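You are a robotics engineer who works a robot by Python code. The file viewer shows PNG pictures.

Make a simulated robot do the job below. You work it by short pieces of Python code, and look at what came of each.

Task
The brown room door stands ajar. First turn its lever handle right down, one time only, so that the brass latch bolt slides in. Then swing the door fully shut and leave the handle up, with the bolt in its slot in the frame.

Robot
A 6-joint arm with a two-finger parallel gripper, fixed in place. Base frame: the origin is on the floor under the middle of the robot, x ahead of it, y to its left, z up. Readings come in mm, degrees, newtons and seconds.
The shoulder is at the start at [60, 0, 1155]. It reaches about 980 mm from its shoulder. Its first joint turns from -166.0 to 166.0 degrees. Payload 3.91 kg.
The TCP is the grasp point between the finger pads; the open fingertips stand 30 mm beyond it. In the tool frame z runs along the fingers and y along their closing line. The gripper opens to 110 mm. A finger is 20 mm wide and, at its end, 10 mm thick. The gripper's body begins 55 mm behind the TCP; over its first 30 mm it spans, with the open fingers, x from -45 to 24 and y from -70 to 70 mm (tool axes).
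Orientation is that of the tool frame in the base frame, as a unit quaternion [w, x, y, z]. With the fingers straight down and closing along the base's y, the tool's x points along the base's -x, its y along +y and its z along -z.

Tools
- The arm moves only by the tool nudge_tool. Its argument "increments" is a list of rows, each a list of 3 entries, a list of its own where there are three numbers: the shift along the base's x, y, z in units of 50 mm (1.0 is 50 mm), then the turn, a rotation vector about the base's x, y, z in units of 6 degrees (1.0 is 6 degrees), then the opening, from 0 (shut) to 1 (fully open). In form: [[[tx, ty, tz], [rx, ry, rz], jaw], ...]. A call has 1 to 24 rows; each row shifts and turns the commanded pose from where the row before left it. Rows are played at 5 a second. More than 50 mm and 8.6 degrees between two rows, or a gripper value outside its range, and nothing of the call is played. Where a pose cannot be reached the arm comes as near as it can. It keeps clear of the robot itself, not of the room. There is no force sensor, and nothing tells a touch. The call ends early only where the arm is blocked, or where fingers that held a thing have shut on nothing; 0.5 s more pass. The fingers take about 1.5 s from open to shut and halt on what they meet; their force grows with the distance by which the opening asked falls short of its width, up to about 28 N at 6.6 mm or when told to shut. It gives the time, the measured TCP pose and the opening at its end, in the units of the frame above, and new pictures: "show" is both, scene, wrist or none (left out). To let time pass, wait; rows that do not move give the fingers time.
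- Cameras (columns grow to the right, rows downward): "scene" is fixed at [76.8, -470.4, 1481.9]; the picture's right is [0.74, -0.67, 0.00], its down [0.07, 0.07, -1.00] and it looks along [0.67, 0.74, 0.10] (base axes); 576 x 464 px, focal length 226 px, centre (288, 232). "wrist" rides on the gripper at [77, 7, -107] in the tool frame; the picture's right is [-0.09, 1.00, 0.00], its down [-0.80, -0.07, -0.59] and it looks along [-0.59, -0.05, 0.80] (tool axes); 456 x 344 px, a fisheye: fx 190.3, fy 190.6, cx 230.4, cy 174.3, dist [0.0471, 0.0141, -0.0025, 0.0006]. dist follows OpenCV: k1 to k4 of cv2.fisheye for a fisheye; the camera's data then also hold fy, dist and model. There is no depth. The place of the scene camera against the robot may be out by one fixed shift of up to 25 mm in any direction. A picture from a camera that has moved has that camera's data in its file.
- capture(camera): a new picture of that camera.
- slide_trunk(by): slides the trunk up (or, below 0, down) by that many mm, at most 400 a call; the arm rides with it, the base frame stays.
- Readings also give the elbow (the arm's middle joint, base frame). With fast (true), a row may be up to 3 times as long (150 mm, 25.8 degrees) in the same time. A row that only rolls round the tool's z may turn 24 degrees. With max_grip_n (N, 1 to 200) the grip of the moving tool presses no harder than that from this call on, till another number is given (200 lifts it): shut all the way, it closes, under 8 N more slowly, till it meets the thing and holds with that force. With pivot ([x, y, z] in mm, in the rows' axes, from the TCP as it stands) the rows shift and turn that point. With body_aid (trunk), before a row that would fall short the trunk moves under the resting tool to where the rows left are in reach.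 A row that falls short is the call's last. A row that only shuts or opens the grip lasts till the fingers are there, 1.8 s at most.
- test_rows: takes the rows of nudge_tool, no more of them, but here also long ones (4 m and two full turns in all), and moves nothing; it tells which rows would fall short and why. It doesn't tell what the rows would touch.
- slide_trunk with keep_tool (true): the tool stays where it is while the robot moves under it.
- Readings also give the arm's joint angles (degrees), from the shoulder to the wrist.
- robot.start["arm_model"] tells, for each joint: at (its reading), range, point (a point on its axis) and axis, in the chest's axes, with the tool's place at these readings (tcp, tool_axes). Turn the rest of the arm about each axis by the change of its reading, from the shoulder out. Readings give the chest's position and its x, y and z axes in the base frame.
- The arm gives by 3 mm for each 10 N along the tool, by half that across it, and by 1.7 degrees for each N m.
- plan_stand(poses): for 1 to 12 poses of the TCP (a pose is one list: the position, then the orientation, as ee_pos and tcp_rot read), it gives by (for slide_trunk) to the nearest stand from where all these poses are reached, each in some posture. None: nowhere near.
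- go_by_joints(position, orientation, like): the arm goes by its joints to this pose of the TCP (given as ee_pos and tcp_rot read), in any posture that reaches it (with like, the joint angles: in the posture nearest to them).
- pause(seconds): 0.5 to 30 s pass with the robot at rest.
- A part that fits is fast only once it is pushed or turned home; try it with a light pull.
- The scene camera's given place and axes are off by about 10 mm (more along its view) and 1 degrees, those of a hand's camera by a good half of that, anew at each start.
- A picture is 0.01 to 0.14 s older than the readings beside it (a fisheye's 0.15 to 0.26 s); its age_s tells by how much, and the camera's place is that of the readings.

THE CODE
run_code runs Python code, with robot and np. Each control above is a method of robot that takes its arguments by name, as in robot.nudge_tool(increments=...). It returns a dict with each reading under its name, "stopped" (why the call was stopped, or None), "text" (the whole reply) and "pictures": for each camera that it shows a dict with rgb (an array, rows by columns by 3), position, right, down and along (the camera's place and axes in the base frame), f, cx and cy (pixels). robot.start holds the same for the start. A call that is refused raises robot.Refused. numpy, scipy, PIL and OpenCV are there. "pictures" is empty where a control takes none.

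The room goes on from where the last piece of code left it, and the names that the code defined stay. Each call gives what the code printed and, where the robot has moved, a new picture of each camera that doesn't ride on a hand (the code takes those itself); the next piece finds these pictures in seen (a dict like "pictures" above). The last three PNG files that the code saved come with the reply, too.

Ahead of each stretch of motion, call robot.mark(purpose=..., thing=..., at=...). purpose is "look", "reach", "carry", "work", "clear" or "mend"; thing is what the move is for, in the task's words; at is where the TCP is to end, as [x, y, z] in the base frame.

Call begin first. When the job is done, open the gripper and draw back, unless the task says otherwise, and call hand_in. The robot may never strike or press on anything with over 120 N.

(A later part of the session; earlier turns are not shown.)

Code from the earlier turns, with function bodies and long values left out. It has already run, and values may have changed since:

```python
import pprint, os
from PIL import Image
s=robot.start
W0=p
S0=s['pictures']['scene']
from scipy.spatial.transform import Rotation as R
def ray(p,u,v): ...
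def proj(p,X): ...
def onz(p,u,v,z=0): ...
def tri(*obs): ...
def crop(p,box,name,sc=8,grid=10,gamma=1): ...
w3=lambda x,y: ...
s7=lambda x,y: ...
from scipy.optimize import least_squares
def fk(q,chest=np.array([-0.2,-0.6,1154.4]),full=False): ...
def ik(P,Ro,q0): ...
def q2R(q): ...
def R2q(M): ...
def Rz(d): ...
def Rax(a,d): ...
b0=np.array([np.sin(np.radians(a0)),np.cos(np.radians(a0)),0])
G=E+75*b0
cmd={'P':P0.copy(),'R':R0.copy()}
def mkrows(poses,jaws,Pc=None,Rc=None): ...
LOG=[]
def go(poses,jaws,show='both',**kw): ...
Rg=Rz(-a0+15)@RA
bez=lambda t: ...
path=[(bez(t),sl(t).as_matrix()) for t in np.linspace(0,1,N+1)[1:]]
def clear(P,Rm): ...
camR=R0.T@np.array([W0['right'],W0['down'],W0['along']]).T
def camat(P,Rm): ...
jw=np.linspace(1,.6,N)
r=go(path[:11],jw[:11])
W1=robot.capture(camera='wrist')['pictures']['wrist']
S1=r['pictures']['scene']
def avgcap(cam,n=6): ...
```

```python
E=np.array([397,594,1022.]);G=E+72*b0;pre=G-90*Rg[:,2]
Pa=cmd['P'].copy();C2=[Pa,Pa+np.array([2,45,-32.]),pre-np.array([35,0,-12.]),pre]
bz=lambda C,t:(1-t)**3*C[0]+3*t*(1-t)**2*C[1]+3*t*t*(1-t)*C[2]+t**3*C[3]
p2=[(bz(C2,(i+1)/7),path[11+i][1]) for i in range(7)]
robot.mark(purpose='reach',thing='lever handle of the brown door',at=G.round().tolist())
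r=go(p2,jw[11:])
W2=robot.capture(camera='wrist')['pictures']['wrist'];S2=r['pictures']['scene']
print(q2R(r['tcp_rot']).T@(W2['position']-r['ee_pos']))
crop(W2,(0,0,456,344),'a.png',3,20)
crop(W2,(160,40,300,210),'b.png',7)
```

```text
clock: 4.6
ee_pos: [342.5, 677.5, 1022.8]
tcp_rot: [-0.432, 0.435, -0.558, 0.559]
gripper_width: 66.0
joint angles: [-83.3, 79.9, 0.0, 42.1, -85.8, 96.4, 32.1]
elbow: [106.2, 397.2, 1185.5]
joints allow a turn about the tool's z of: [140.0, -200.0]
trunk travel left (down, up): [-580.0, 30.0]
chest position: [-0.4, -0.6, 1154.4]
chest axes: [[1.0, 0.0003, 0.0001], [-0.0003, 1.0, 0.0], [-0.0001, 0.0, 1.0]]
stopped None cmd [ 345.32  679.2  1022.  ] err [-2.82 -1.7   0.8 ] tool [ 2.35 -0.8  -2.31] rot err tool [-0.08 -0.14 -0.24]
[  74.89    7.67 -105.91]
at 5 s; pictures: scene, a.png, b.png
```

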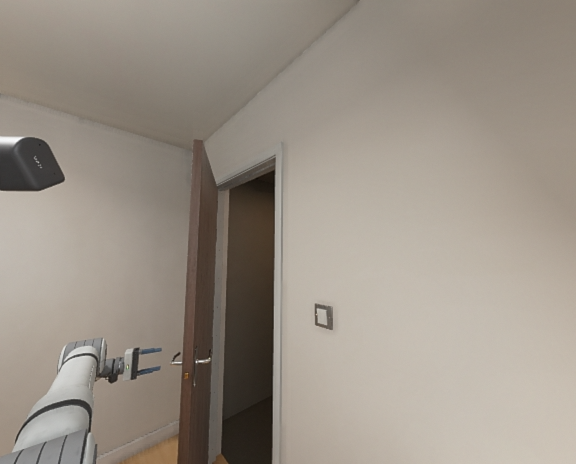

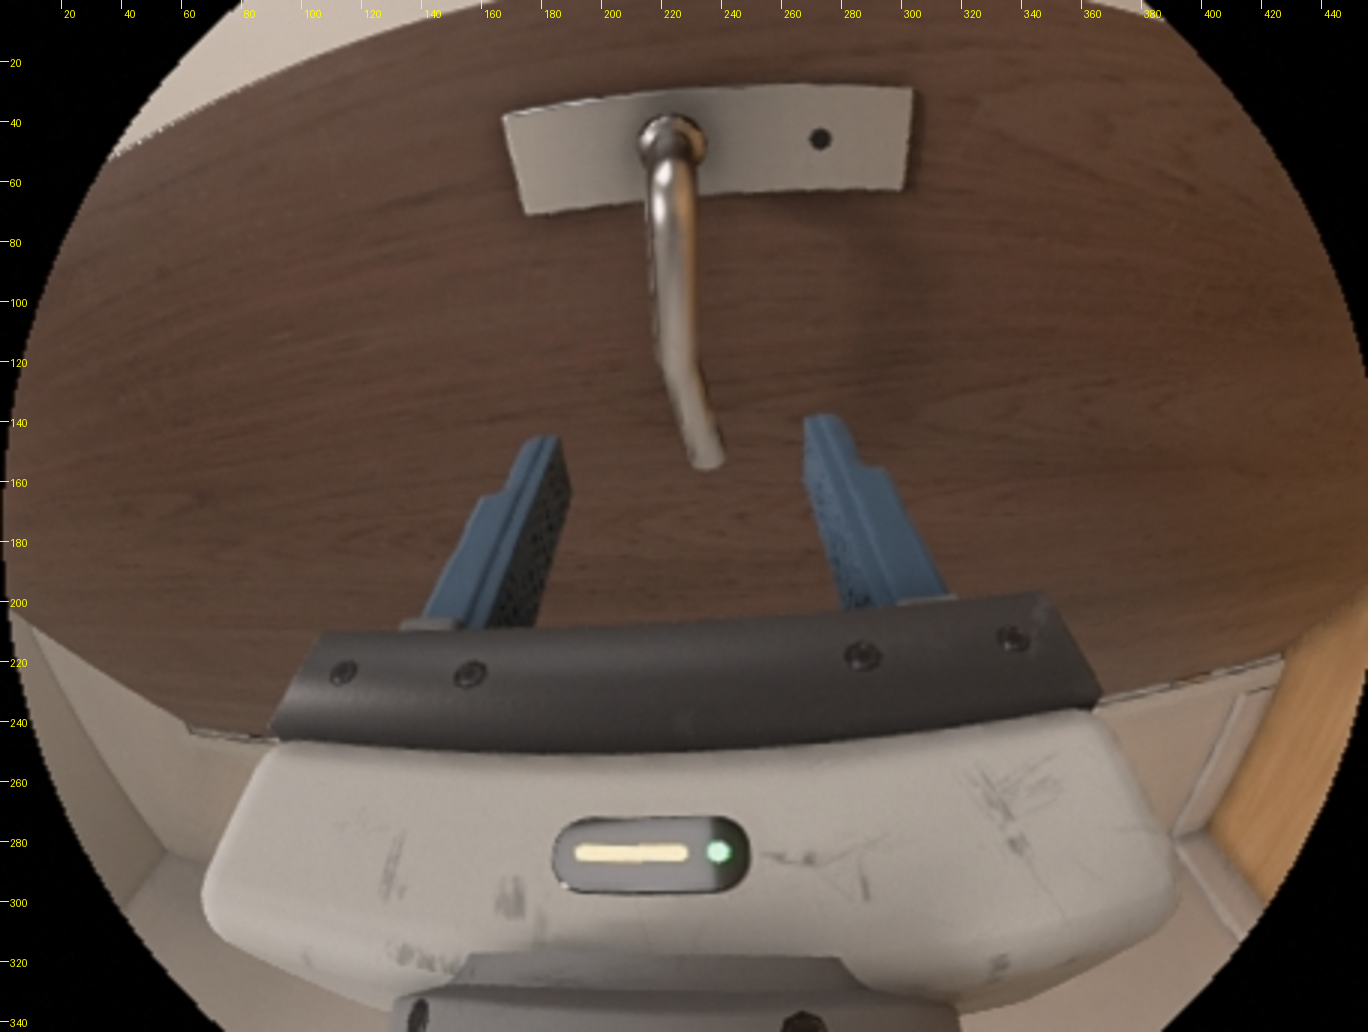

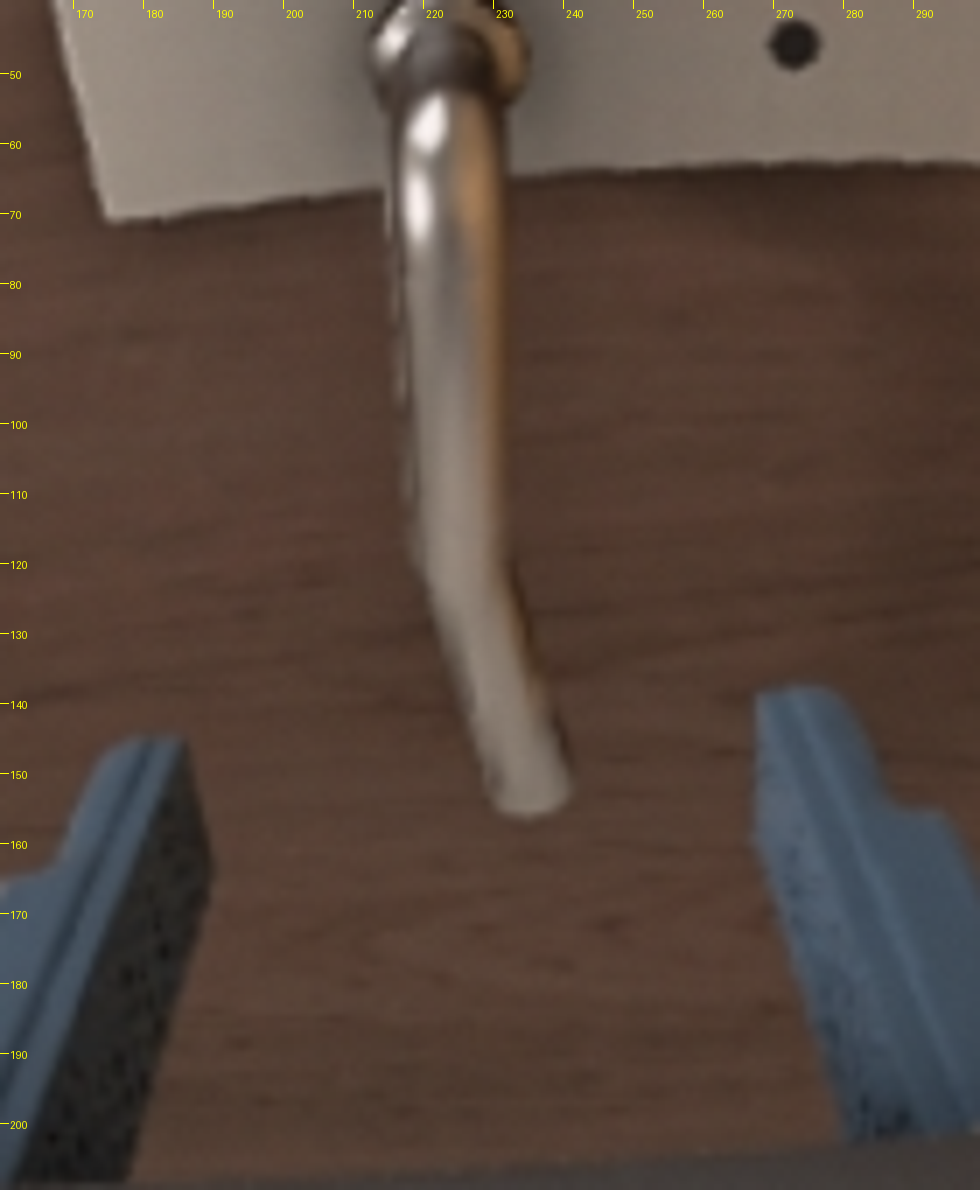

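```python
crop(W2,(155,15,315,85),'a.png',8)
a=crop(W2,(0,190,110,310),'t.png',6);b=crop(W2,(346,190,456,310),'t.png',6)
im=Image.new('RGB',(1320,720));im.paste(a,(0,0));im.paste(b,(660,0));os.remove('t.png');im.save('b.png')
a=crop(W1,(70,90,120,140),'t.png',10);b=crop(S0,(300,290,350,340),'t.png',10);c=crop(S2,(115,330,175,390),'t.png',9);d=crop(S1,(105,315,165,375),'t.png',9)
im=Image.new('RGB',(1100,1050));im.paste(a,(0,0));im.paste(b,(550,0));im.paste(c,(0,505));im.paste(d,(550,505));os.remove('t.png');im.save('c.png')
for W,(P,Q) in zip((W0,W1,W2),[(s['ee_pos'],s['tcp_rot'])]+[(l[2]['ee_pos'],l[2]['tcp_rot']) for l in LOG]):
    M=q2R(Q);print(M.T@(W['position']-P),np.degrees(R.from_matrix(M.T@np.array([W['right'],W['down'],W['along']]).T@camR.T).as_rotvec()))
for l in LOG: print(fk(l[2]['joint angles'])[0],l[2]['ee_pos'],l[0])
print(fk(s['joint angles'])[0])
```

```text
[  77.8    5.9 -105.1] [ 0. -0. -0.]
[  76.94    7.37 -105.55] [ 0.06 -0.01  0.04]
[  74.89    7.67 -105.91] [-0.06  0.02  0.06]
[ 278.45  584.49 1099.88] [277.8, 585.7, 1099.8] [ 280.09  586.34 1099.66]
[ 343.99  677.59 1023.03] [342.5, 677.5, 1022.8] [ 345.32  679.2  1022.  ]
[ 339.05  411.84 1206.97]
at 5 s; pictures: a.png, b.png, c.png
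```

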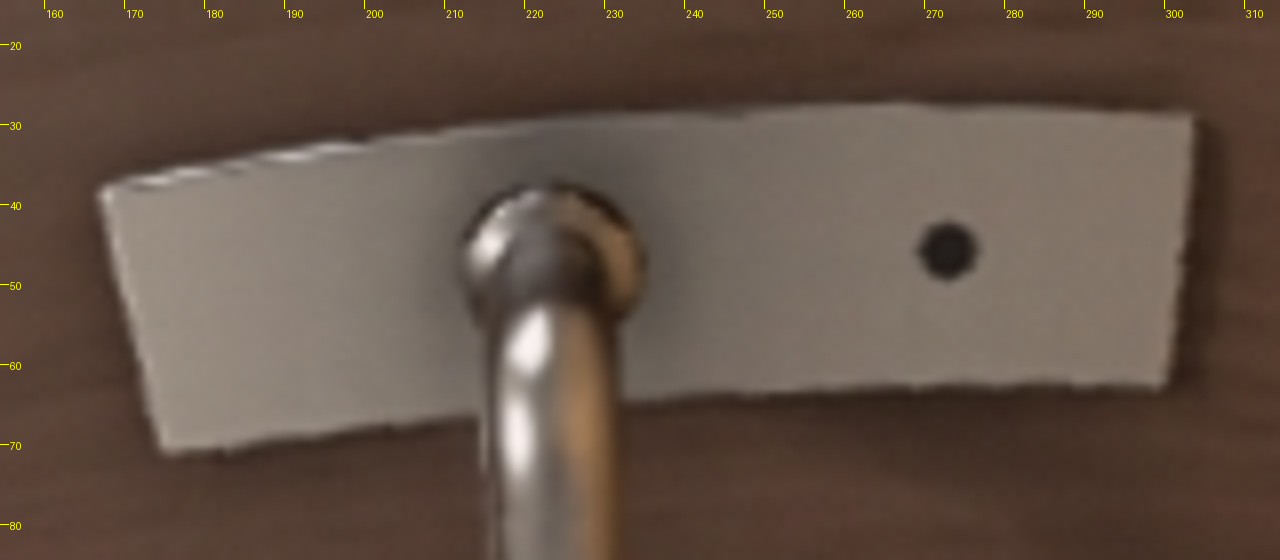

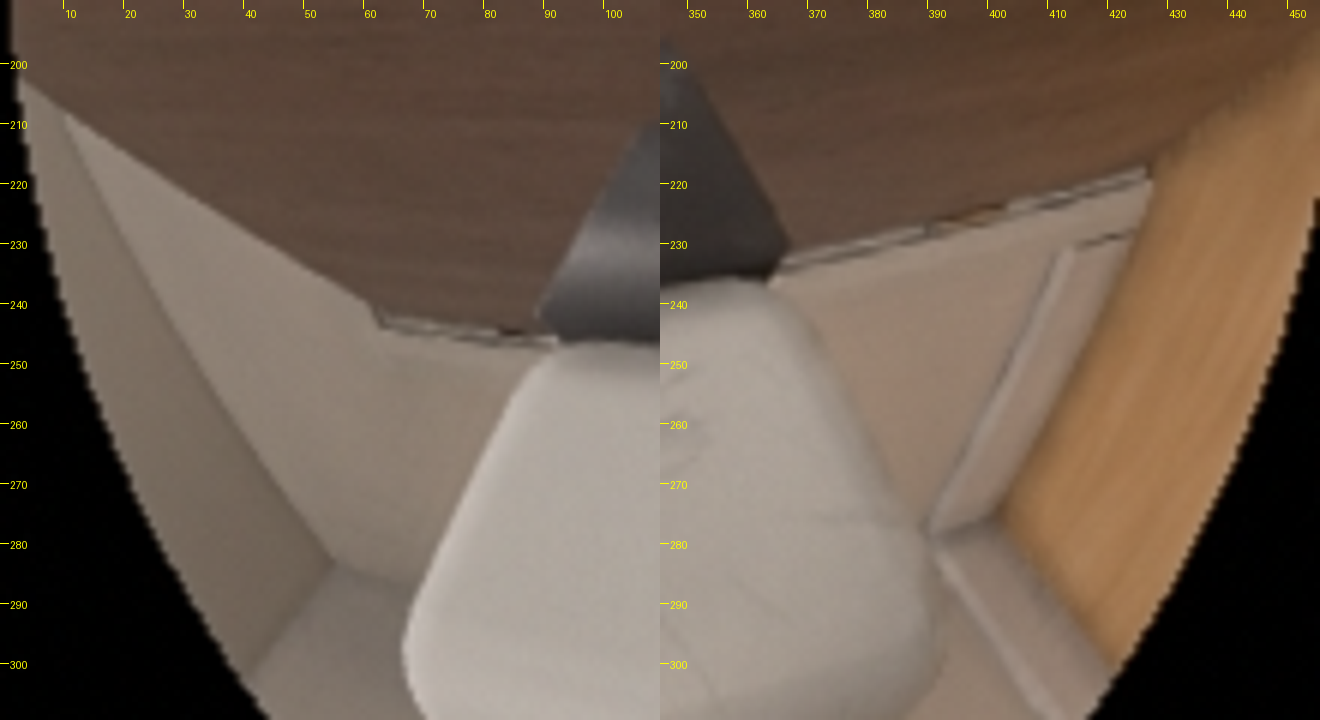

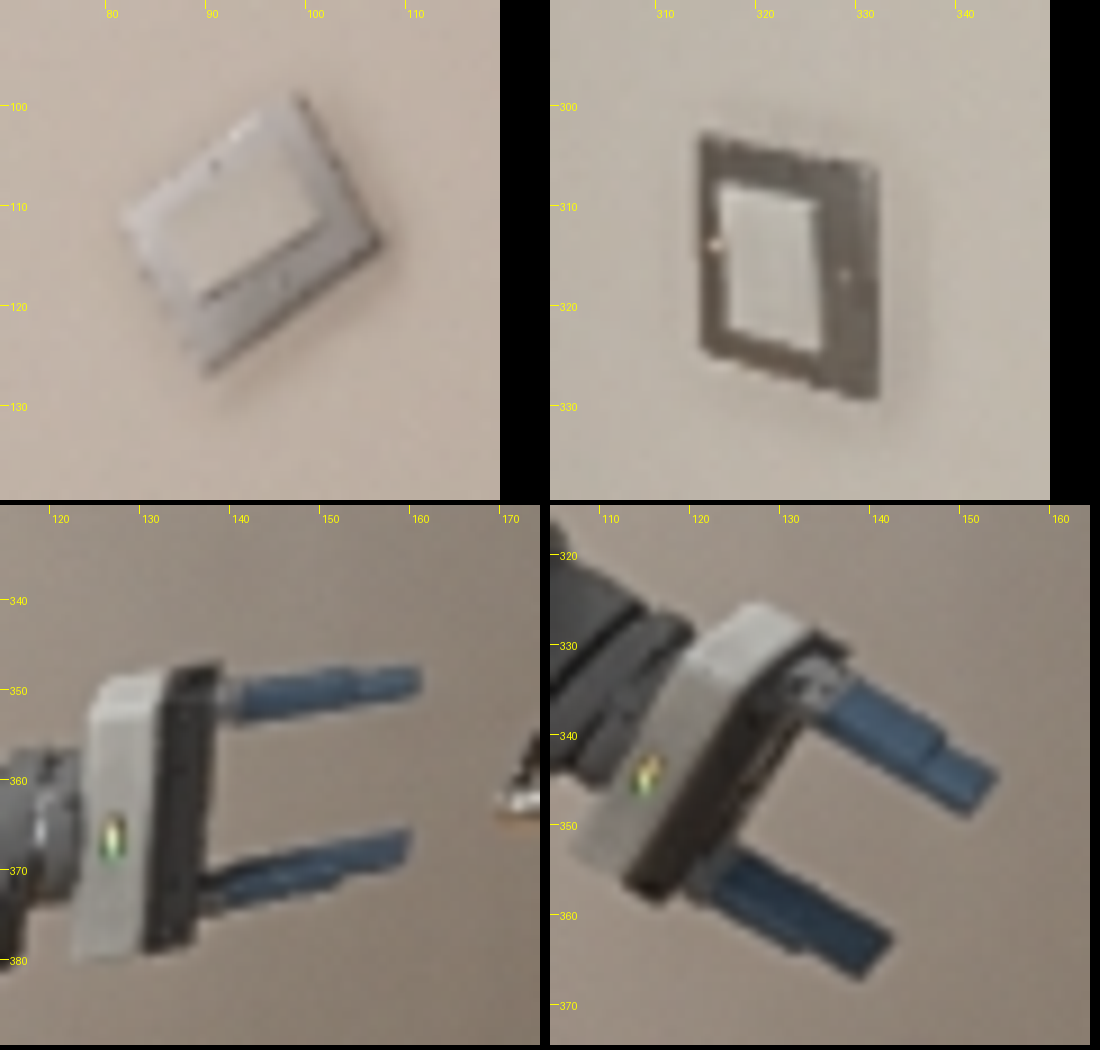

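```python
def corr(p,d):
    M=np.array([p['right'],p['down'],p['along']]).T
    U,_,Vt=np.linalg.svd(M);M=U@Vt
    c=dict(p);M2=M@R.from_rotvec(np.radians(d[3:6])).as_matrix()
    c.update(position=p['position']+M@d[:3],right=M2[:,0],down=M2[:,1],along=M2[:,2]);return c
init=dict(hx=805,hy=1190,a=29,w=785,th=40,zb=8,zt=2040,us=720,zs=1022,pw=22,pz0=935,pz1=1080,pt=5,kz=965,lz=1000,lu=6,cx=793,cy=1636,sk=14,skz=90,swx=800,swy=150,swz=1220,sww=43,swh=43,
          hv=55,tl=110,tv=50,tz=1014,kl=72)
names=list(init);x0=np.r_[[init[k] for k in names],np.zeros(12),np.zeros(18)]
camTn=np.array([77,7,-107.])
def tcp_of(W):
    M=np.array([W['right'],W['down'],W['along']]).T@camR.T
    return W['position']-M@camTn,M
for W in (W0,W1,W2): print(tcp_of(W)[0])
def unpack(x):
    p=dict(zip(names,x));k=len(names);dw=x[k:k+6];ds=x[k+6:k+12];e=x[k+12:].reshape(3,6)
    cams=[corr(W,dw+e[i]) for i,W in enumerate((W0,W1,W2))]+[corr(S0,ds)]
    a=np.radians(p['a']);n=np.array([-np.cos(a),np.sin(a),0]);b=np.array([np.sin(a),np.cos(a),0])
    D=lambda u,v,z:np.array([p['hx'],p['hy'],z])-u*b+v*n
    return p,dw,ds,e,cams,D
def obs(p,D):
    O=[];us,pw,pt=p['us'],p['pw'],p['pt']
    def add(nm,X,*l):
        for c,u,v,sg in l:O.append((nm,X,c,u,v,sg))
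    add('ptf',D(us+pw,pt,p['pz1']),(1,205.4,161.5,.5),(2,166.9,38.2,.5))
    add('pth',D(us-pw,pt,p['pz1']),(1,218,182,.5),(2,174.7,71.3,.4))
    add('pbf',D(us+pw,pt,p['pz0']),(0,295.2,128.2,.7),(1,274.3,113.5,.4),(2,303.8,28.7,.4))
    add('pbh',D(us-pw,pt,p['pz0']),(1,281.2,133,.4),(2,300.3,62.8,.4))
    add('key',D(us,pt,p['kz']),(0,306.2,137.9,1),(1,264.9,133.3,.3),(2,272.9,45.8,.3))
    add('rose',D(us,pt+3,p['zs']),(0,317.5,151.5,1.5),(1,241.3,150.5,.7),(2,223.7,47.3,.6))
    add('foot',D(p['w'],0,p['zb']),(0,246,73.3,.6),(1,396.5,26.3,.6))
    add('footb',D(p['w'],-p['th'],p['zb']),(0,243.3,78.3,.8))
    add('hfoot',D(0,0,p['zb']),(0,334,122.3,1.2),(1,403.5,160,.8),(2,426.5,216.8,.8))
    add('htop',D(0,0,p['zt']),(2,61.5,241.3,.7))
    add('top',D(p['w'],0,p['zt']),(3,193,138.7,.6));add('topb',D(p['w'],-p['th'],p['zt']),(3,202.5,139.7,.6));add('htopb',D(0,-p['th'],p['zt']),(3,217,186,1.2))
    add('corner',np.array([p['cx'],p['cy'],0]),(0,378.5,122.5,.8),(1,426,211.5,.8),(2,402.5,276,.8))
    add('corner2',np.array([p['cx']+p['sk'],p['cy']+p['sk'],p['skz']]),(0,384.8,128.7,.8),(1,421.3,222.5,.8),(2,390.3,279,.8))
    add('latch',D(p['w']+p['lu'],-p['th']/2,p['lz']),(0,277,141.5,1),(1,226,108.3,.8),(3,186,375.2,.6))
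    for sy,sz,w1,s0 in((1,1,(90,127.3),(314.3,302.7)),(1,-1,(108,113.7),(314.5,324.8)),(-1,-1,(99.3,98.5),(331.3,329.7)),(-1,1,(81.5,111),(331.3,306))):
        add('sw',np.array([p['swx'],p['swy']+sy*p['sww'],p['swz']+sz*p['swh']]),(1,*w1,.8),(3,*s0,.7))
    add('elbow',D(us-4,p['hv']-4,p['zs']),(0,334,131.7,1),(1,261,159.5,1.5),(3,171.5,362.5,1))
    add('kink',D(us-p['kl'],p['hv'],p['zs']),(0,356,145,1.5),(1,271,190,1.5),(2,224.6,119,1))
    add('tip',D(us-p['tl'],p['tv'],p['tz']),(0,366.5,155.5,1.2),(2,234.8,152.5,1))
    return O
TC=[(fk(q)[0]*.5+tcp_of(W)[0]*.5,tcp_of(W)[1]) for q,W in zip([s['joint angles']]+[l[2]['joint angles'] for l in LOG],(W0,W1,W2))]
wid=[109.9,83.9,66.0]
FO=[]
for i,(l,rr,sa,sb) in enumerate([((162,148),(294.5,137.5),(177,345),(167,335.5)),((175.7,146),(278.7,138),(152.7,346.8),(140.8,365)),((185.7,144.8),(267.6,138.3),(161.2,348.8),(160,367.3))]):
    P,M=TC[i]
    FO+=[('fl',P+M@[9,-wid[i]/2,30],i,*l,3),('fr',P+M@[9,wid[i]/2,30],i,*rr,3),('sl',P+M@[0,-wid[i]/2-5,30],3,*sa,.7),('sr',P+M@[0,wid[i]/2+5,30],3,*sb,.7)]
def res(x,verbose=False):
    p,dw,ds,e,cams,D=unpack(x);r=[]
    for nm,X,c,u,v,sg in obs(p,D)+FO:
        d=proj(cams[c],X)-[u,v];r+=list(d/sg)
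        if verbose:print(nm,c,d,end=' | ')
    r+=list(dw/[4,4,5,.5,.5,.5])+list(ds/[15,15,20,1,1,1])+list((e/[.5,.5,.5,.05,.05,.05]).ravel())
    r+=[(p['pt']-5)/2,(p['zb']-8)/4,(p['lu']-6)/2,(p['th']-40)/4]
    return np.array(r)
sol=least_squares(res,x0,loss='soft_l1',x_scale='jac');res(sol.x,True)
sd=np.sqrt(np.diag(np.linalg.inv(sol.jac.T@sol.jac)))
p,dw,ds,e,cams,D=unpack(sol.x)
print();print({k:(round(float(v),1),round(float(t),1)) for (k,v),t in zip(p.items(),sd)});print(dw,ds,sol.cost)
print(D(p['us'],p['hv'],p['zs']),D(p['us'],0,p['zs']))
```

```text
[ 338.69  412.3  1204.89]
[ 278.8   585.2  1098.88]
[ 344.1   679.2  1022.07]
ptf 1 [ 0.08 -0.26] | ptf 2 [-0.26  0.08] | pth 1 [-0.41 -0.62] | pth 2 [0.12 0.22] | pbf 0 [0.17 0.12] | pbf 1 [-0.03  0.32] | pbf 2 [ 0.18 -0.04] | pbh 1 [0.05 0.48] | pbh 2 [ 0.02 -0.13] | key 0 [1.28 0.75] | key 1 [-0.19 -0.07] | key 2 [ 0.08 -0.22] | rose 0 [ 0.72 -1.21] | rose 1 [0.25 0.41] | rose 2 [-0.93  1.43] | foot 0 [-0.29  0.36] | foot 1 [1.3  0.09] | footb 0 [-0.23  0.65] | hfoot 0 [-1.07  1.09] | hfoot 1 [-0.12 -0.34] | hfoot 2 [0.79 0.14] | htop 2 [0.55 0.19] | top 3 [ 0.24 -0.19] | topb 3 [ 0.05 -0.13] | htopb 3 [-0.18  2.12] | corner 0 [-1.18 -0.78] | corner 1 [0.66 0.54] | corner 2 [-1.3  -0.19] | corner2 0 [-0.44 -0.79] | corner2 1 [-0.02 -0.12] | corner2 2 [-1.18 -0.2 ] | latch 0 [1.67 0.77] | latch 1 [ 0.1  -1.51] | latch 3 [-0.24 -0.22] | sw 1 [-0.25 -0.24] | sw 3 [ 0.02 -0.13] | sw 1 [ 0.27 -0.06] | sw 3 [-0.1  -0.41] | sw 1 [ 0.28 -0.26] | sw 3 [ 0.14 -0.11] | sw 1 [0.1  0.07] | sw 3 [-0.12  0.14] | elbow 0 [-0.23  0.17] | elbow 1 [-1.81 -0.58] | elbow 3 [-0.06  0.2 ] | kink 0 [-1.56 -1.63] | kink 1 [ 2.04 -0.88] | kink 2 [3.93 0.31] | tip 0 [0.65 0.04] | tip 2 [ 0.12 -0.21] | fl 0 [-0.36  0.24] | fr 0 [-1.8   0.13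] | sl 3 [-0.21  0.44] | sr 3 [-0.24  0.32] | fl 1 [0.26 0.32] | fr 1 [-1.6   0.03] | sl 3 [0.32 0.29] | sr 3 [ 0.73 -0.17] | fl 2 [ 0.07 -0.77] | fr 2 [-1.79 -0.84] | sl 3 [-0.12  0.19] | sr 3 [-0.08 -0.24] | 
{'hx': (791.0, 5.2), 'hy': (1182.4, 5.1), 'a': (29.6, 0.3), 'w': (768.6, 6.2), 'th': (39.2, 2.4), 'zb': (11.8, 6.0), 'zt': (1994.4, 10.1), 'us': (706.4, 6.2), 'zs': (1020.0, 1.3), 'pw': (20.2, 0.3), 'pz0': (930.9, 1.1), 'pz1': (1078.6, 1.1), 'pt': (5.1, 1.5), 'kz': (964.8, 1.0), 'lz': (998.4, 1.8), 'lu': (6.0, 1.8), 'cx': (777.1, 6.7), 'cy': (1636.9, 8.6), 'sk': (20.5, 15.0), 'skz': (82.8, 17.7), 'swx': (800.9, 5.7), 'swy': (102.8, 4.7), 'swz': (1244.1, 2.3), 'sww': (42.5, 1.4), 'swh': (43.3, 1.2), 'hv': (56.8, 2.1), 'tl': (117.2, 2.8), 'tv': (51.4, 2.8), 'tz': (1016.3, 1.6), 'kl': (61.9, 1.8)}
[ 1.57  1.35 -1.99  0.45  0.32  0.1 ] [ 8.98 -0.88 -8.9   0.18  0.29 -0.49] 28.20678434444813
[ 392.48  596.3  1020.01] [ 441.9   568.21 1020.01]
at 5 s; pictures: none, as the robot has not moved
```

```python
from scipy.ndimage import map_coordinates,gaussian_filter
from PIL import ImageDraw
def edgepts(W,c,A,B,n,rng=3,ok=None,sign=0):
    g=W['rgb'].astype(float).mean(2);out=[]
    for t in np.linspace(0,1,n):
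        X=A+(B-A)*t;q=proj(c,X);q2=proj(c,X+(B-A)*1e-3);d=(q2-q)/np.linalg.norm(q2-q);nn=np.array([-d[1],d[0]])
        if not(4<q[0]<g.shape[1]-5 and 4<q[1]<g.shape[0]-5):continue
        if ok and not ok(q):continue
        ss=np.arange(-rng,rng+.01,.1)
        pr=np.mean([map_coordinates(g,[(q[1]+ss*nn[1]+k*d[1]),(q[0]+ss*nn[0]+k*d[0])],order=3) for k in(-2,-1,0,1,2)],0)
        gr=np.gradient(pr);gr=np.abs(gr) if sign==0 else gr*sign;i=np.argmax(gr)
        if 2<i<len(ss)-3: out.append(q+ss[i]*nn)
    return out
notgrip=lambda q:np.hypot(q[0]-230,q[1]-174)<218 and not(q[1]>192 and 62<q[0]<398) and not(q[1]>133 and 108<q[0]<355)
L={'free':lambda p,D:(D(p['w'],0,p['zb']),D(p['w'],0,p['zt'])),
   'freeb':lambda p,D:(D(p['w'],-p['th'],p['zb']),D(p['w'],-p['th'],p['zt'])),
   'bot':lambda p,D:(D(0,0,p['zb']),D(p['w'],0,p['zb'])),
   'top':lambda p,D:(D(0,0,p['zt']),D(p['w'],0,p['zt'])),
   'topb':lambda p,D:(D(60,-p['th'],p['zt']),D(p['w']-30,-p['th'],p['zt'])),
   'hinge':lambda p,D:(D(0,0,p['zb']+30),D(0,0,p['zt']-30))}
EO=[]
for c,ln,n in[(0,'free',25),(0,'freeb',25),(1,'free',40),(1,'freeb',40),(1,'bot',12),(1,'hinge',40),(2,'free',90),(2,'top',18),(2,'hinge',40),(3,'free',24),(3,'freeb',16),(3,'topb',6)]:
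    W=(W0,W1,W2,S2)[c]
    for q in edgepts(W,cams[c],*L[ln](p,D),n,ok=notgrip if c<3 else None,rng=2.5):EO.append((c,ln,q))
def overlay(W,c,name,sc=3):
    im=Image.fromarray(W['rgb']).resize((W['rgb'].shape[1]*sc,W['rgb'].shape[0]*sc),Image.BICUBIC);dr=ImageDraw.Draw(im)
    for cc,ln,q in EO:
        if cc==c: x,y=(q+.5)*sc;dr.ellipse([x-2,y-2,x+2,y+2],fill=(0,255,0))
    im.save(name)
init.update(p);init['kzz']=1024;names=list(init);x0=np.r_[[init[k] for k in names],dw,ds,np.zeros(18)]
obs_old=obs
def obs2(p,D):
    O=[o for o in obs_old(p,D) if o[0]!='kink']
    X=D(p['us']-p['kl'],p['hv'],p['kzz'])
    return O+[('kink',X,0,356,145,1.5),('kink',X,1,271,190,1.5),('kink',X,2,224.6,119,1)]
def res(x,verbose=False):
    p,dw,ds,e,cams,D=unpack(x);r=[]
    for nm,X,c,u,v,sg in obs2(p,D)+FO:
        d=proj(cams[c],X)-[u,v];r+=list(d/sg)
        if verbose:print(nm,c,d,end=' | ')
    ee={}
    for c,ln,q in EO:
        A,B=L[ln](p,D);o,d=ray(cams[c],*q);nn=np.cross(A-o,B-o);nn/=np.linalg.norm(nn);v=d@nn*200;r.append(v/.7);ee.setdefault((c,ln),[]).append(v)
    if verbose:
        for k,v in ee.items():print('\n',k,np.array(v).round(1),end='')
    r+=list(dw/[4,4,5,.5,.5,.5])+list(ds/[15,15,20,1,1,1])+list((e/[.7,.7,.7,.05,.05,.05]).ravel())
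    r+=[(p['pt']-5)/2,(p['zb']-8)/3,(p['lu']-6)/2,(p['th']-40)/4,(p['sk']-14)/4]
    return np.array(r)
sol=least_squares(res,x0,loss='soft_l1',x_scale='jac',max_nfev=25);res(sol.x,True)
sd=np.sqrt(np.diag(np.linalg.inv(sol.jac.T@sol.jac)))
p,dw,ds,e,cams,D=unpack(sol.x)
print();print({k:(round(float(v),1),round(float(t),1)) for (k,v),t in zip(p.items(),sd)});print(dw,ds,sol.cost)
print(D(p['us'],p['hv'],p['zs']),D(p['us'],0,p['zs']))
for n,q in dict(wallL=(97,472),wallM=(400,407),wallR=(700,380),wall2=(1010,368),wall3=(1140,370),thr=(716,441),thr2=(815,436)).items(): print(n,onz(cams[0],*w3(*q)))
overlay(W0,0,'a.png');overlay(W1,1,'b.png');overlay(W2,2,'c.png')
```

```text
ptf 1 [ 0.04 -0.21] | ptf 2 [-0.23  0.13] | pth 1 [-0.42 -0.57] | pth 2 [0.15 0.26] | pbf 0 [0.08 0.02] | pbf 1 [-0.1   0.25] | pbf 2 [0.2  0.01] | pbh 1 [-0.01  0.41] | pbh 2 [ 0.03 -0.09] | key 0 [1.2  0.67] | key 1 [-0.26 -0.11] | key 2 [ 0.08 -0.18] | rose 0 [ 0.47 -1.47] | rose 1 [0.59 0.13] | rose 2 [-0.17  1.41] | foot 0 [-0.11  0.46] | foot 1 [0.76 0.24] | footb 0 [0.02 0.62] | hfoot 0 [-0.74  1.37] | hfoot 1 [-0.58 -0.11] | hfoot 2 [0.18 0.25] | htop 2 [1.54 0.1 ] | top 3 [ 0.21 -0.15] | topb 3 [-0.2  -0.13] | htopb 3 [-0.07  2.21] | corner 0 [-1.03 -0.66] | corner 1 [0.35 0.38] | corner 2 [-1.56 -0.26] | corner2 0 [-0.22 -1.06] | corner2 1 [ 0.   -0.31] | corner2 2 [-1.23  0.01] | latch 0 [1.82 0.82] | latch 1 [ 0.19 -1.13] | latch 3 [-0.1  -0.26] | sw 1 [-0.24 -0.24] | sw 3 [ 0.01 -0.14] | sw 1 [ 0.24 -0.06] | sw 3 [-0.1  -0.39] | sw 1 [ 0.23 -0.21] | sw 3 [ 0.15 -0.06] | sw 1 [0.1  0.11] | sw 3 [-0.11  0.15] | elbow 0 [-0.36 -0.26] | elbow 1 [-1.26 -0.86] | elbow 3 [-0.13  0.36] | tip 0 [0.69 0.04] | tip 2 [ 0.13 -0.21] | kink 0 [-0.64 -1.  ] | kink 1 [0.13 0.37] | kink 2 [-0.12  0.11] |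 fl 0 [ 0.16 -0.1 ] | fr 0 [-1.84 -0.13] | sl 3 [-0.38  0.46] | sr 3 [-0.36  0.28] | fl 1 [0.81 0.44] | fr 1 [-1.64  0.09] | sl 3 [0.21 0.26] | sr 3 [ 0.64 -0.18] | fl 2 [ 0.18 -1.13] | fr 2 [-2.03 -1.16] | sl 3 [-0.12  0.12] | sr 3 [-0.06 -0.28] | 
 (0, 'free') [-0.7 -1.3 -0.1 -0.   0.1  0.1 -0.  -0.2 -0.1 -0.3  0.3]
 (0, 'freeb') [-0.2 -0.1 -0.  -0.   0.1 -0.1 -0.   0.  -0.2  0.2  0.2]
 (1, 'free') [ 0.2  0.2  0.2  0.2  0.2  0.2  0.2  0.2  0.1  0.1  0.1  0.   0.2  0.
 -0.2  0.1 -0.2  0.1]
 (1, 'freeb') [-1.5 -1.6 -1.6 -1.7 -1.8  0.2  0.2  0.3  0.1  0.2  0.2  0.2  0.2  0.2
 -0.  -0.1  0.1 -0.3 -0.4 -0.3]
 (1, 'bot') [-0.4 -0.1 -0.1 -0.4 -0.4 -0.6 -0.4 -0.5 -0.7 -0.3 -0.1]
 (1, 'hinge') [-0.1 -0.2 -0.1 -0.2]
 (2, 'free') [-0.1 -0.1  0.  -0.  -0. ]
 (2, 'top') [0.1 0.  0.2 0.2 0.1 0.2 0. ]
 (2, 'hinge') [-0.1 -0.2 -0.4 -0.2 -0.6]
 (3, 'free') [ 0.2  0.1  0.1 -0.1 -0.2 -0.2 -0.2 -0.3 -0.3 -0.  -0.2 -0.2  0.1  0.1
  0.2  0.1]
 (3, 'freeb') [ 0.2  0.   0.2 -0.1  0.1 -0.1  0.  -0.1 -0.3  0.2]
 (3, 'topb') [ 0.3  0.1  0.  -0.  -0.1 -0.3]
{'hx': (793.9, 4.5), 'hy': (1185.0, 4.5), 'a': (29.6, 0.2), 'w': (771.4, 5.6), 'th': (38.2, 0.9), 'zb': (12.3, 5.9), 'zt': (1991.7, 8.7), 'us': (710.1, 5.6), 'zs': (1019.2, 1.1), 'pw': (20.3, 0.3), 'pz0': (930.5, 1.2), 'pz1': (1078.9, 1.1), 'pt': (5.6, 1.2), 'kz': (964.6, 1.1), 'lz': (998.3, 1.7), 'lu': (6.5, 1.5), 'cx': (778.9, 5.2), 'cy': (1638.5, 7.3), 'sk': (14.5, 3.9), 'skz': (88.4, 9.4), 'swx': (799.2, 5.1), 'swy': (103.2, 4.0), 'swz': (1243.6, 2.1), 'sww': (42.3, 1.4), 'swh': (43.1, 1.1), 'hv': (58.0, 1.6), 'tl': (117.8, 2.8), 'tv': (52.2, 2.5), 'tz': (1016.3, 1.6), 'kl': (61.2, 1.6), 'kzz': (1024.2, 1.4)}
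[ 1.45  1.59 -2.73  0.43  0.31  0.1 ] [ 9.7  -0.36 -5.3   0.11  0.2  -0.44] 39.84767866869778
[ 392.3   596.51 1019.19] [ 442.71  567.83 1019.19]
wallL [  778.72 -1859.81     0.  ]
wallM [ 762.47 -401.55    0.  ]
wallR [785.54 400.56   0.  ]
wall2 [ 787.73 1218.37    0.  ]
wall3 [ 789.   1667.48    0.  ]
thr [957.97 428.52   0.  ]
thr2 [962.99 688.18   0.  ]
at 5 s; pictures: a.png, b.png, c.png
```

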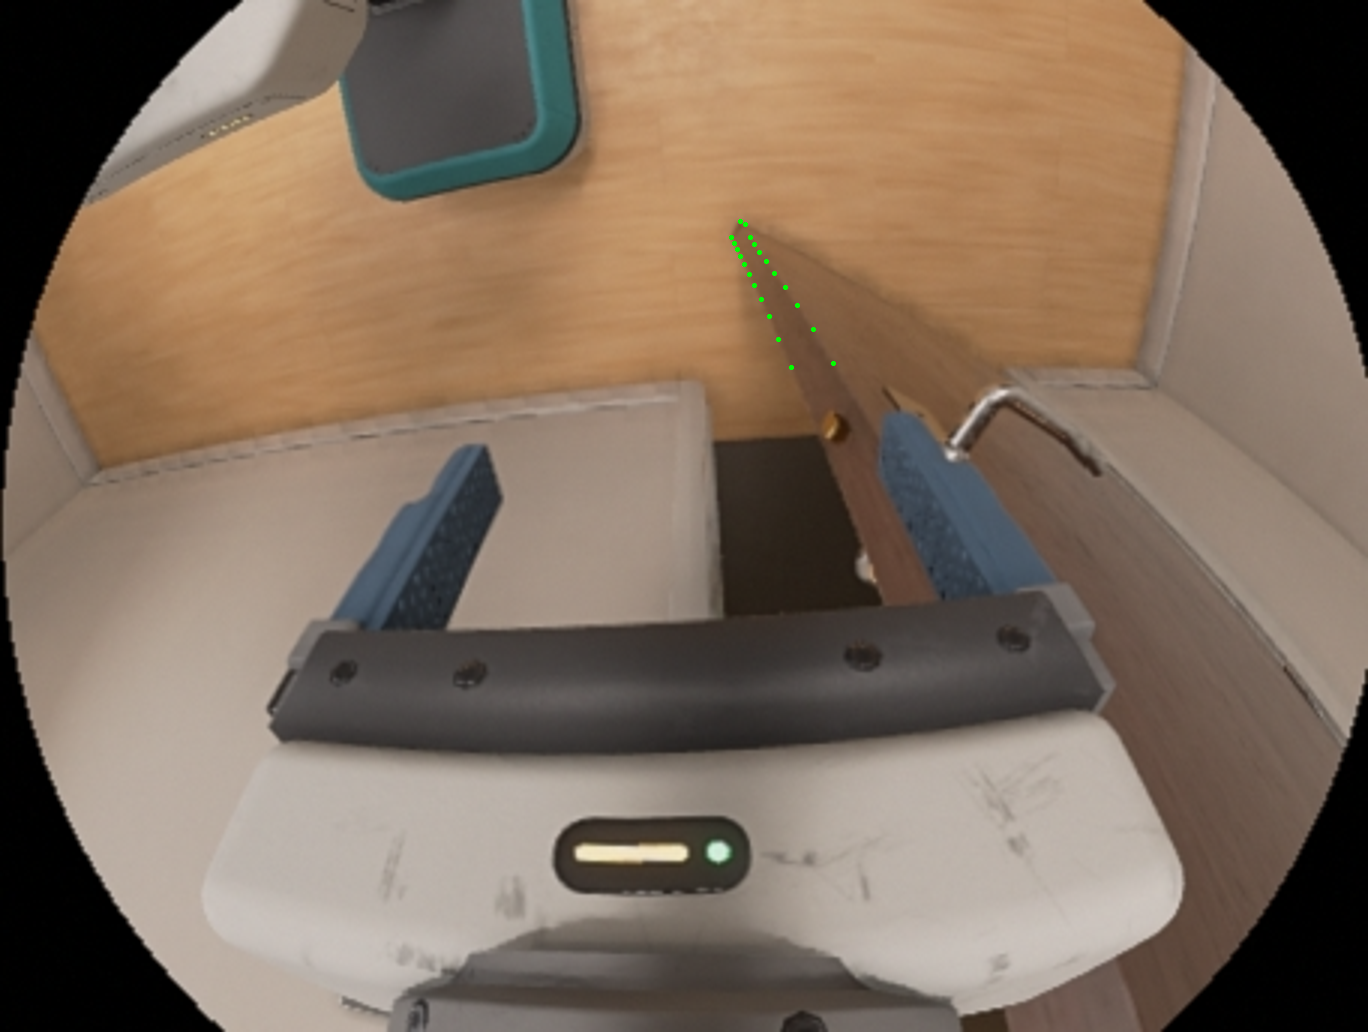

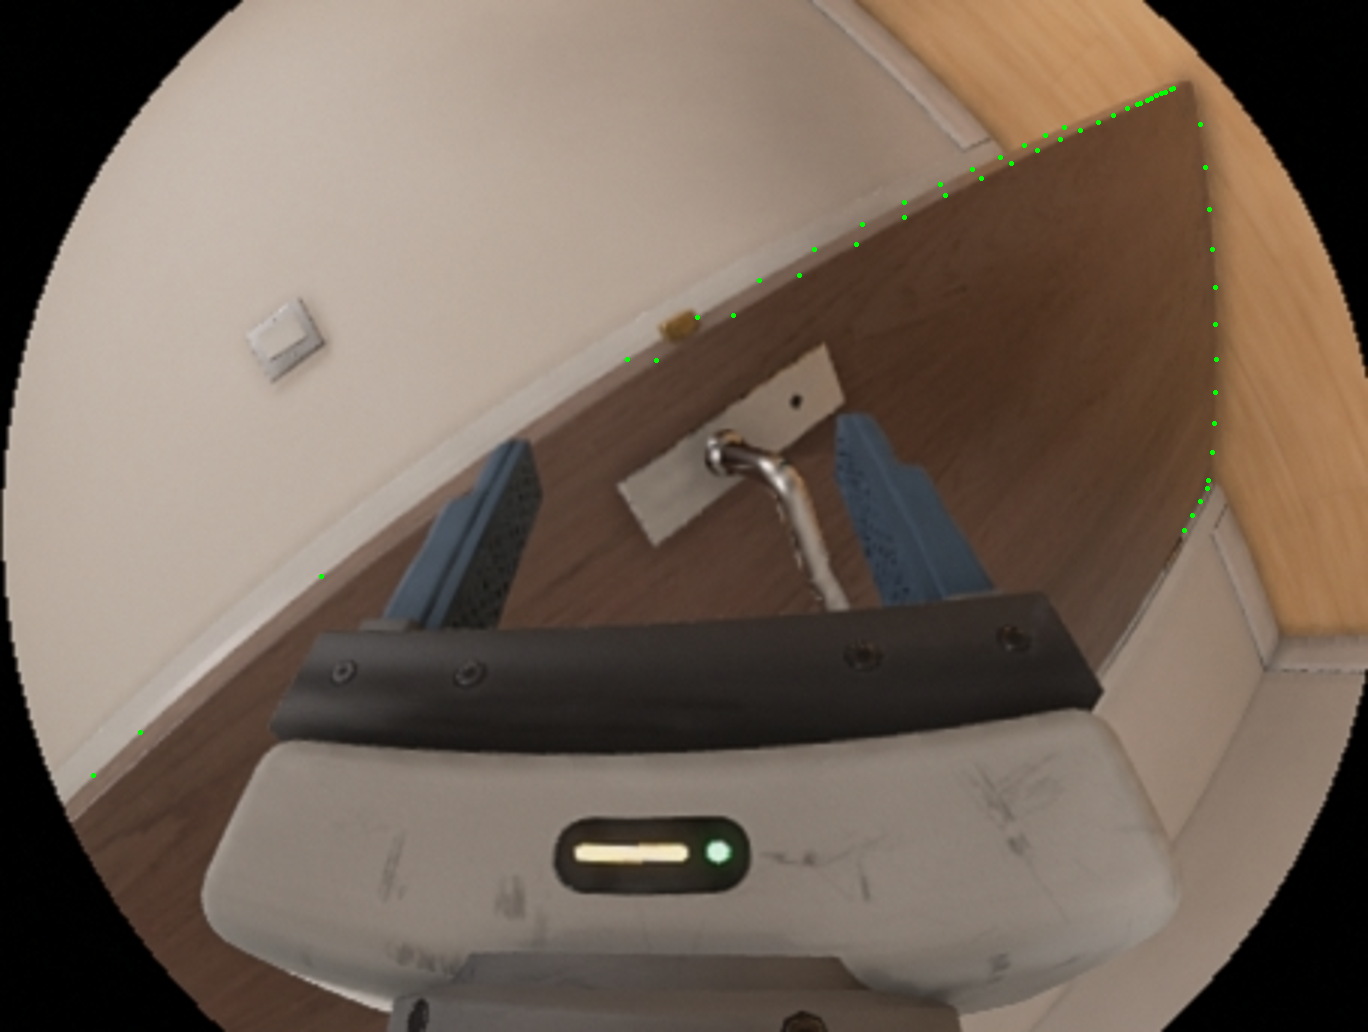

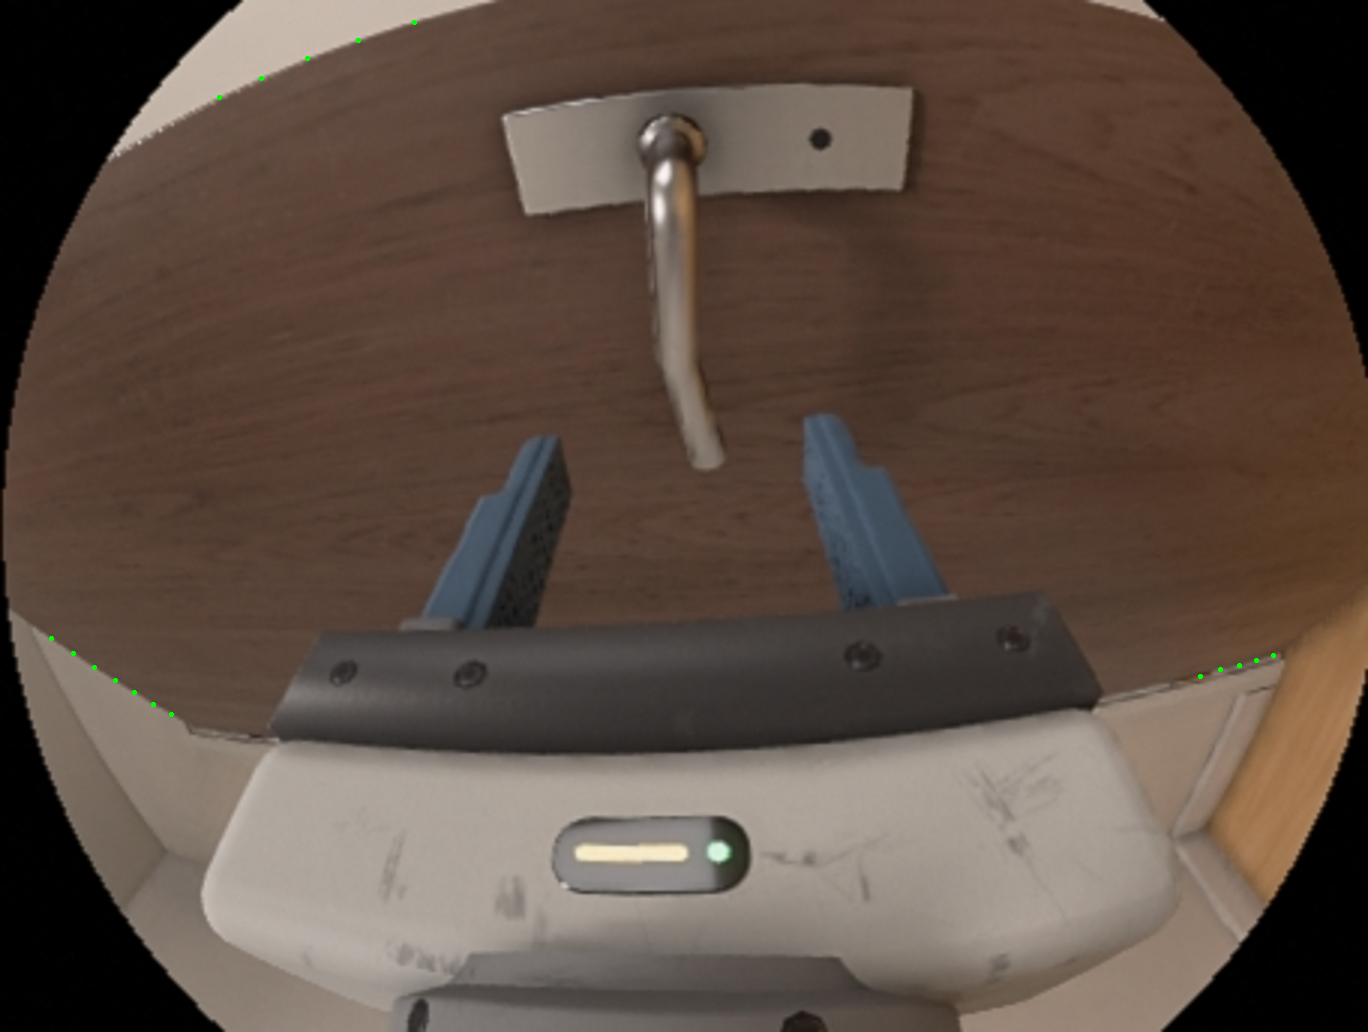

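```python
cmd['P']=cmd['P']-np.array([1.7,1.1,0])
a0=p['a'];n0=np.array([-np.cos(np.radians(a0)),np.sin(np.radians(a0)),0]);b0=np.array([np.sin(np.radians(a0)),np.cos(np.radians(a0)),0])
H=np.array([792.,1187,0])
SP=D(p['us'],56,p['zs']);G=D(p['us']-82,56,1021.2)
Rg0=Rg.copy();Rg=Rax(n0,7)@Rg0
Pa=cmd['P'].copy()
ts=[.2,.45,.7,.9,1]
poses=[(Pa+(G-Pa)*t,Rax(n0,7*min(1,t/.7))@Rg0) for t in ts];poses.append(poses[-1])
jaws=[.55,.5,.45,.4,.35,0]
t=robot.test_rows(increments=mkrows(poses,jaws))['text'];print(t,G)
assert 'every row' in t
robot.mark(purpose='reach',thing='lever handle of the brown door',at=G.round().tolist())
r=go(poses,jaws)
def snap(r):
    W=robot.capture(camera='wrist')['pictures']['wrist'];S=robot.capture(camera='scene')['pictures']['scene']
    est=np.array([r['ee_pos'],fk(r['joint angles'],np.array([-0.2,-0.6,r['chest position'][2]]))[0],tcp_of(W)[0]])
    print('errs',est-cmd['P'],'mean',est.mean(0)-cmd['P'],'tool',cmd['R'].T@(est.mean(0)-cmd['P']))
    return W,S
W3,S3=snap(r)
crop(W3,(0,0,456,344),'a.png',3,20);crop(S3,(140,325,230,405),'b.png',10)
```

```text
every row is in reach [ 434.59  666.8  1021.2 ]
clock: 6.8
ee_pos: [435.7, 667.9, 1020.1]
tcp_rot: [-0.39, 0.474, -0.539, 0.577]
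gripper_width: 16.0
joint angles: [-76.2, 81.2, 0.0, 38.7, -88.0, 89.8, 22.5]
elbow: [155.2, 388.8, 1178.8]
joints allow a turn about the tool's z of: [150.0, -190.0]
trunk travel left (down, up): [-580.0, 30.0]
chest position: [-0.2, -0.5, 1154.4]
chest axes: [[1.0, 0.0002, -0.0001], [-0.0002, 1.0, -0.0002], [0.0001, 0.0002, 1.0]]
stopped None cmd [ 434.59  666.8  1021.2 ] err [ 1.11  1.1  -1.1 ] tool [-1.46  0.91  0.83] rot err tool [ 0.09  0.02 -0.51]
errs [[ 1.11  1.1  -1.1 ]
 [ 0.05 -0.06 -0.94]
 [-0.28  1.35 -1.27]] mean [ 0.3  0.8 -1.1] tool [-0.97  0.99  0.12]
at 7 s; pictures: scene, a.png, b.png
```

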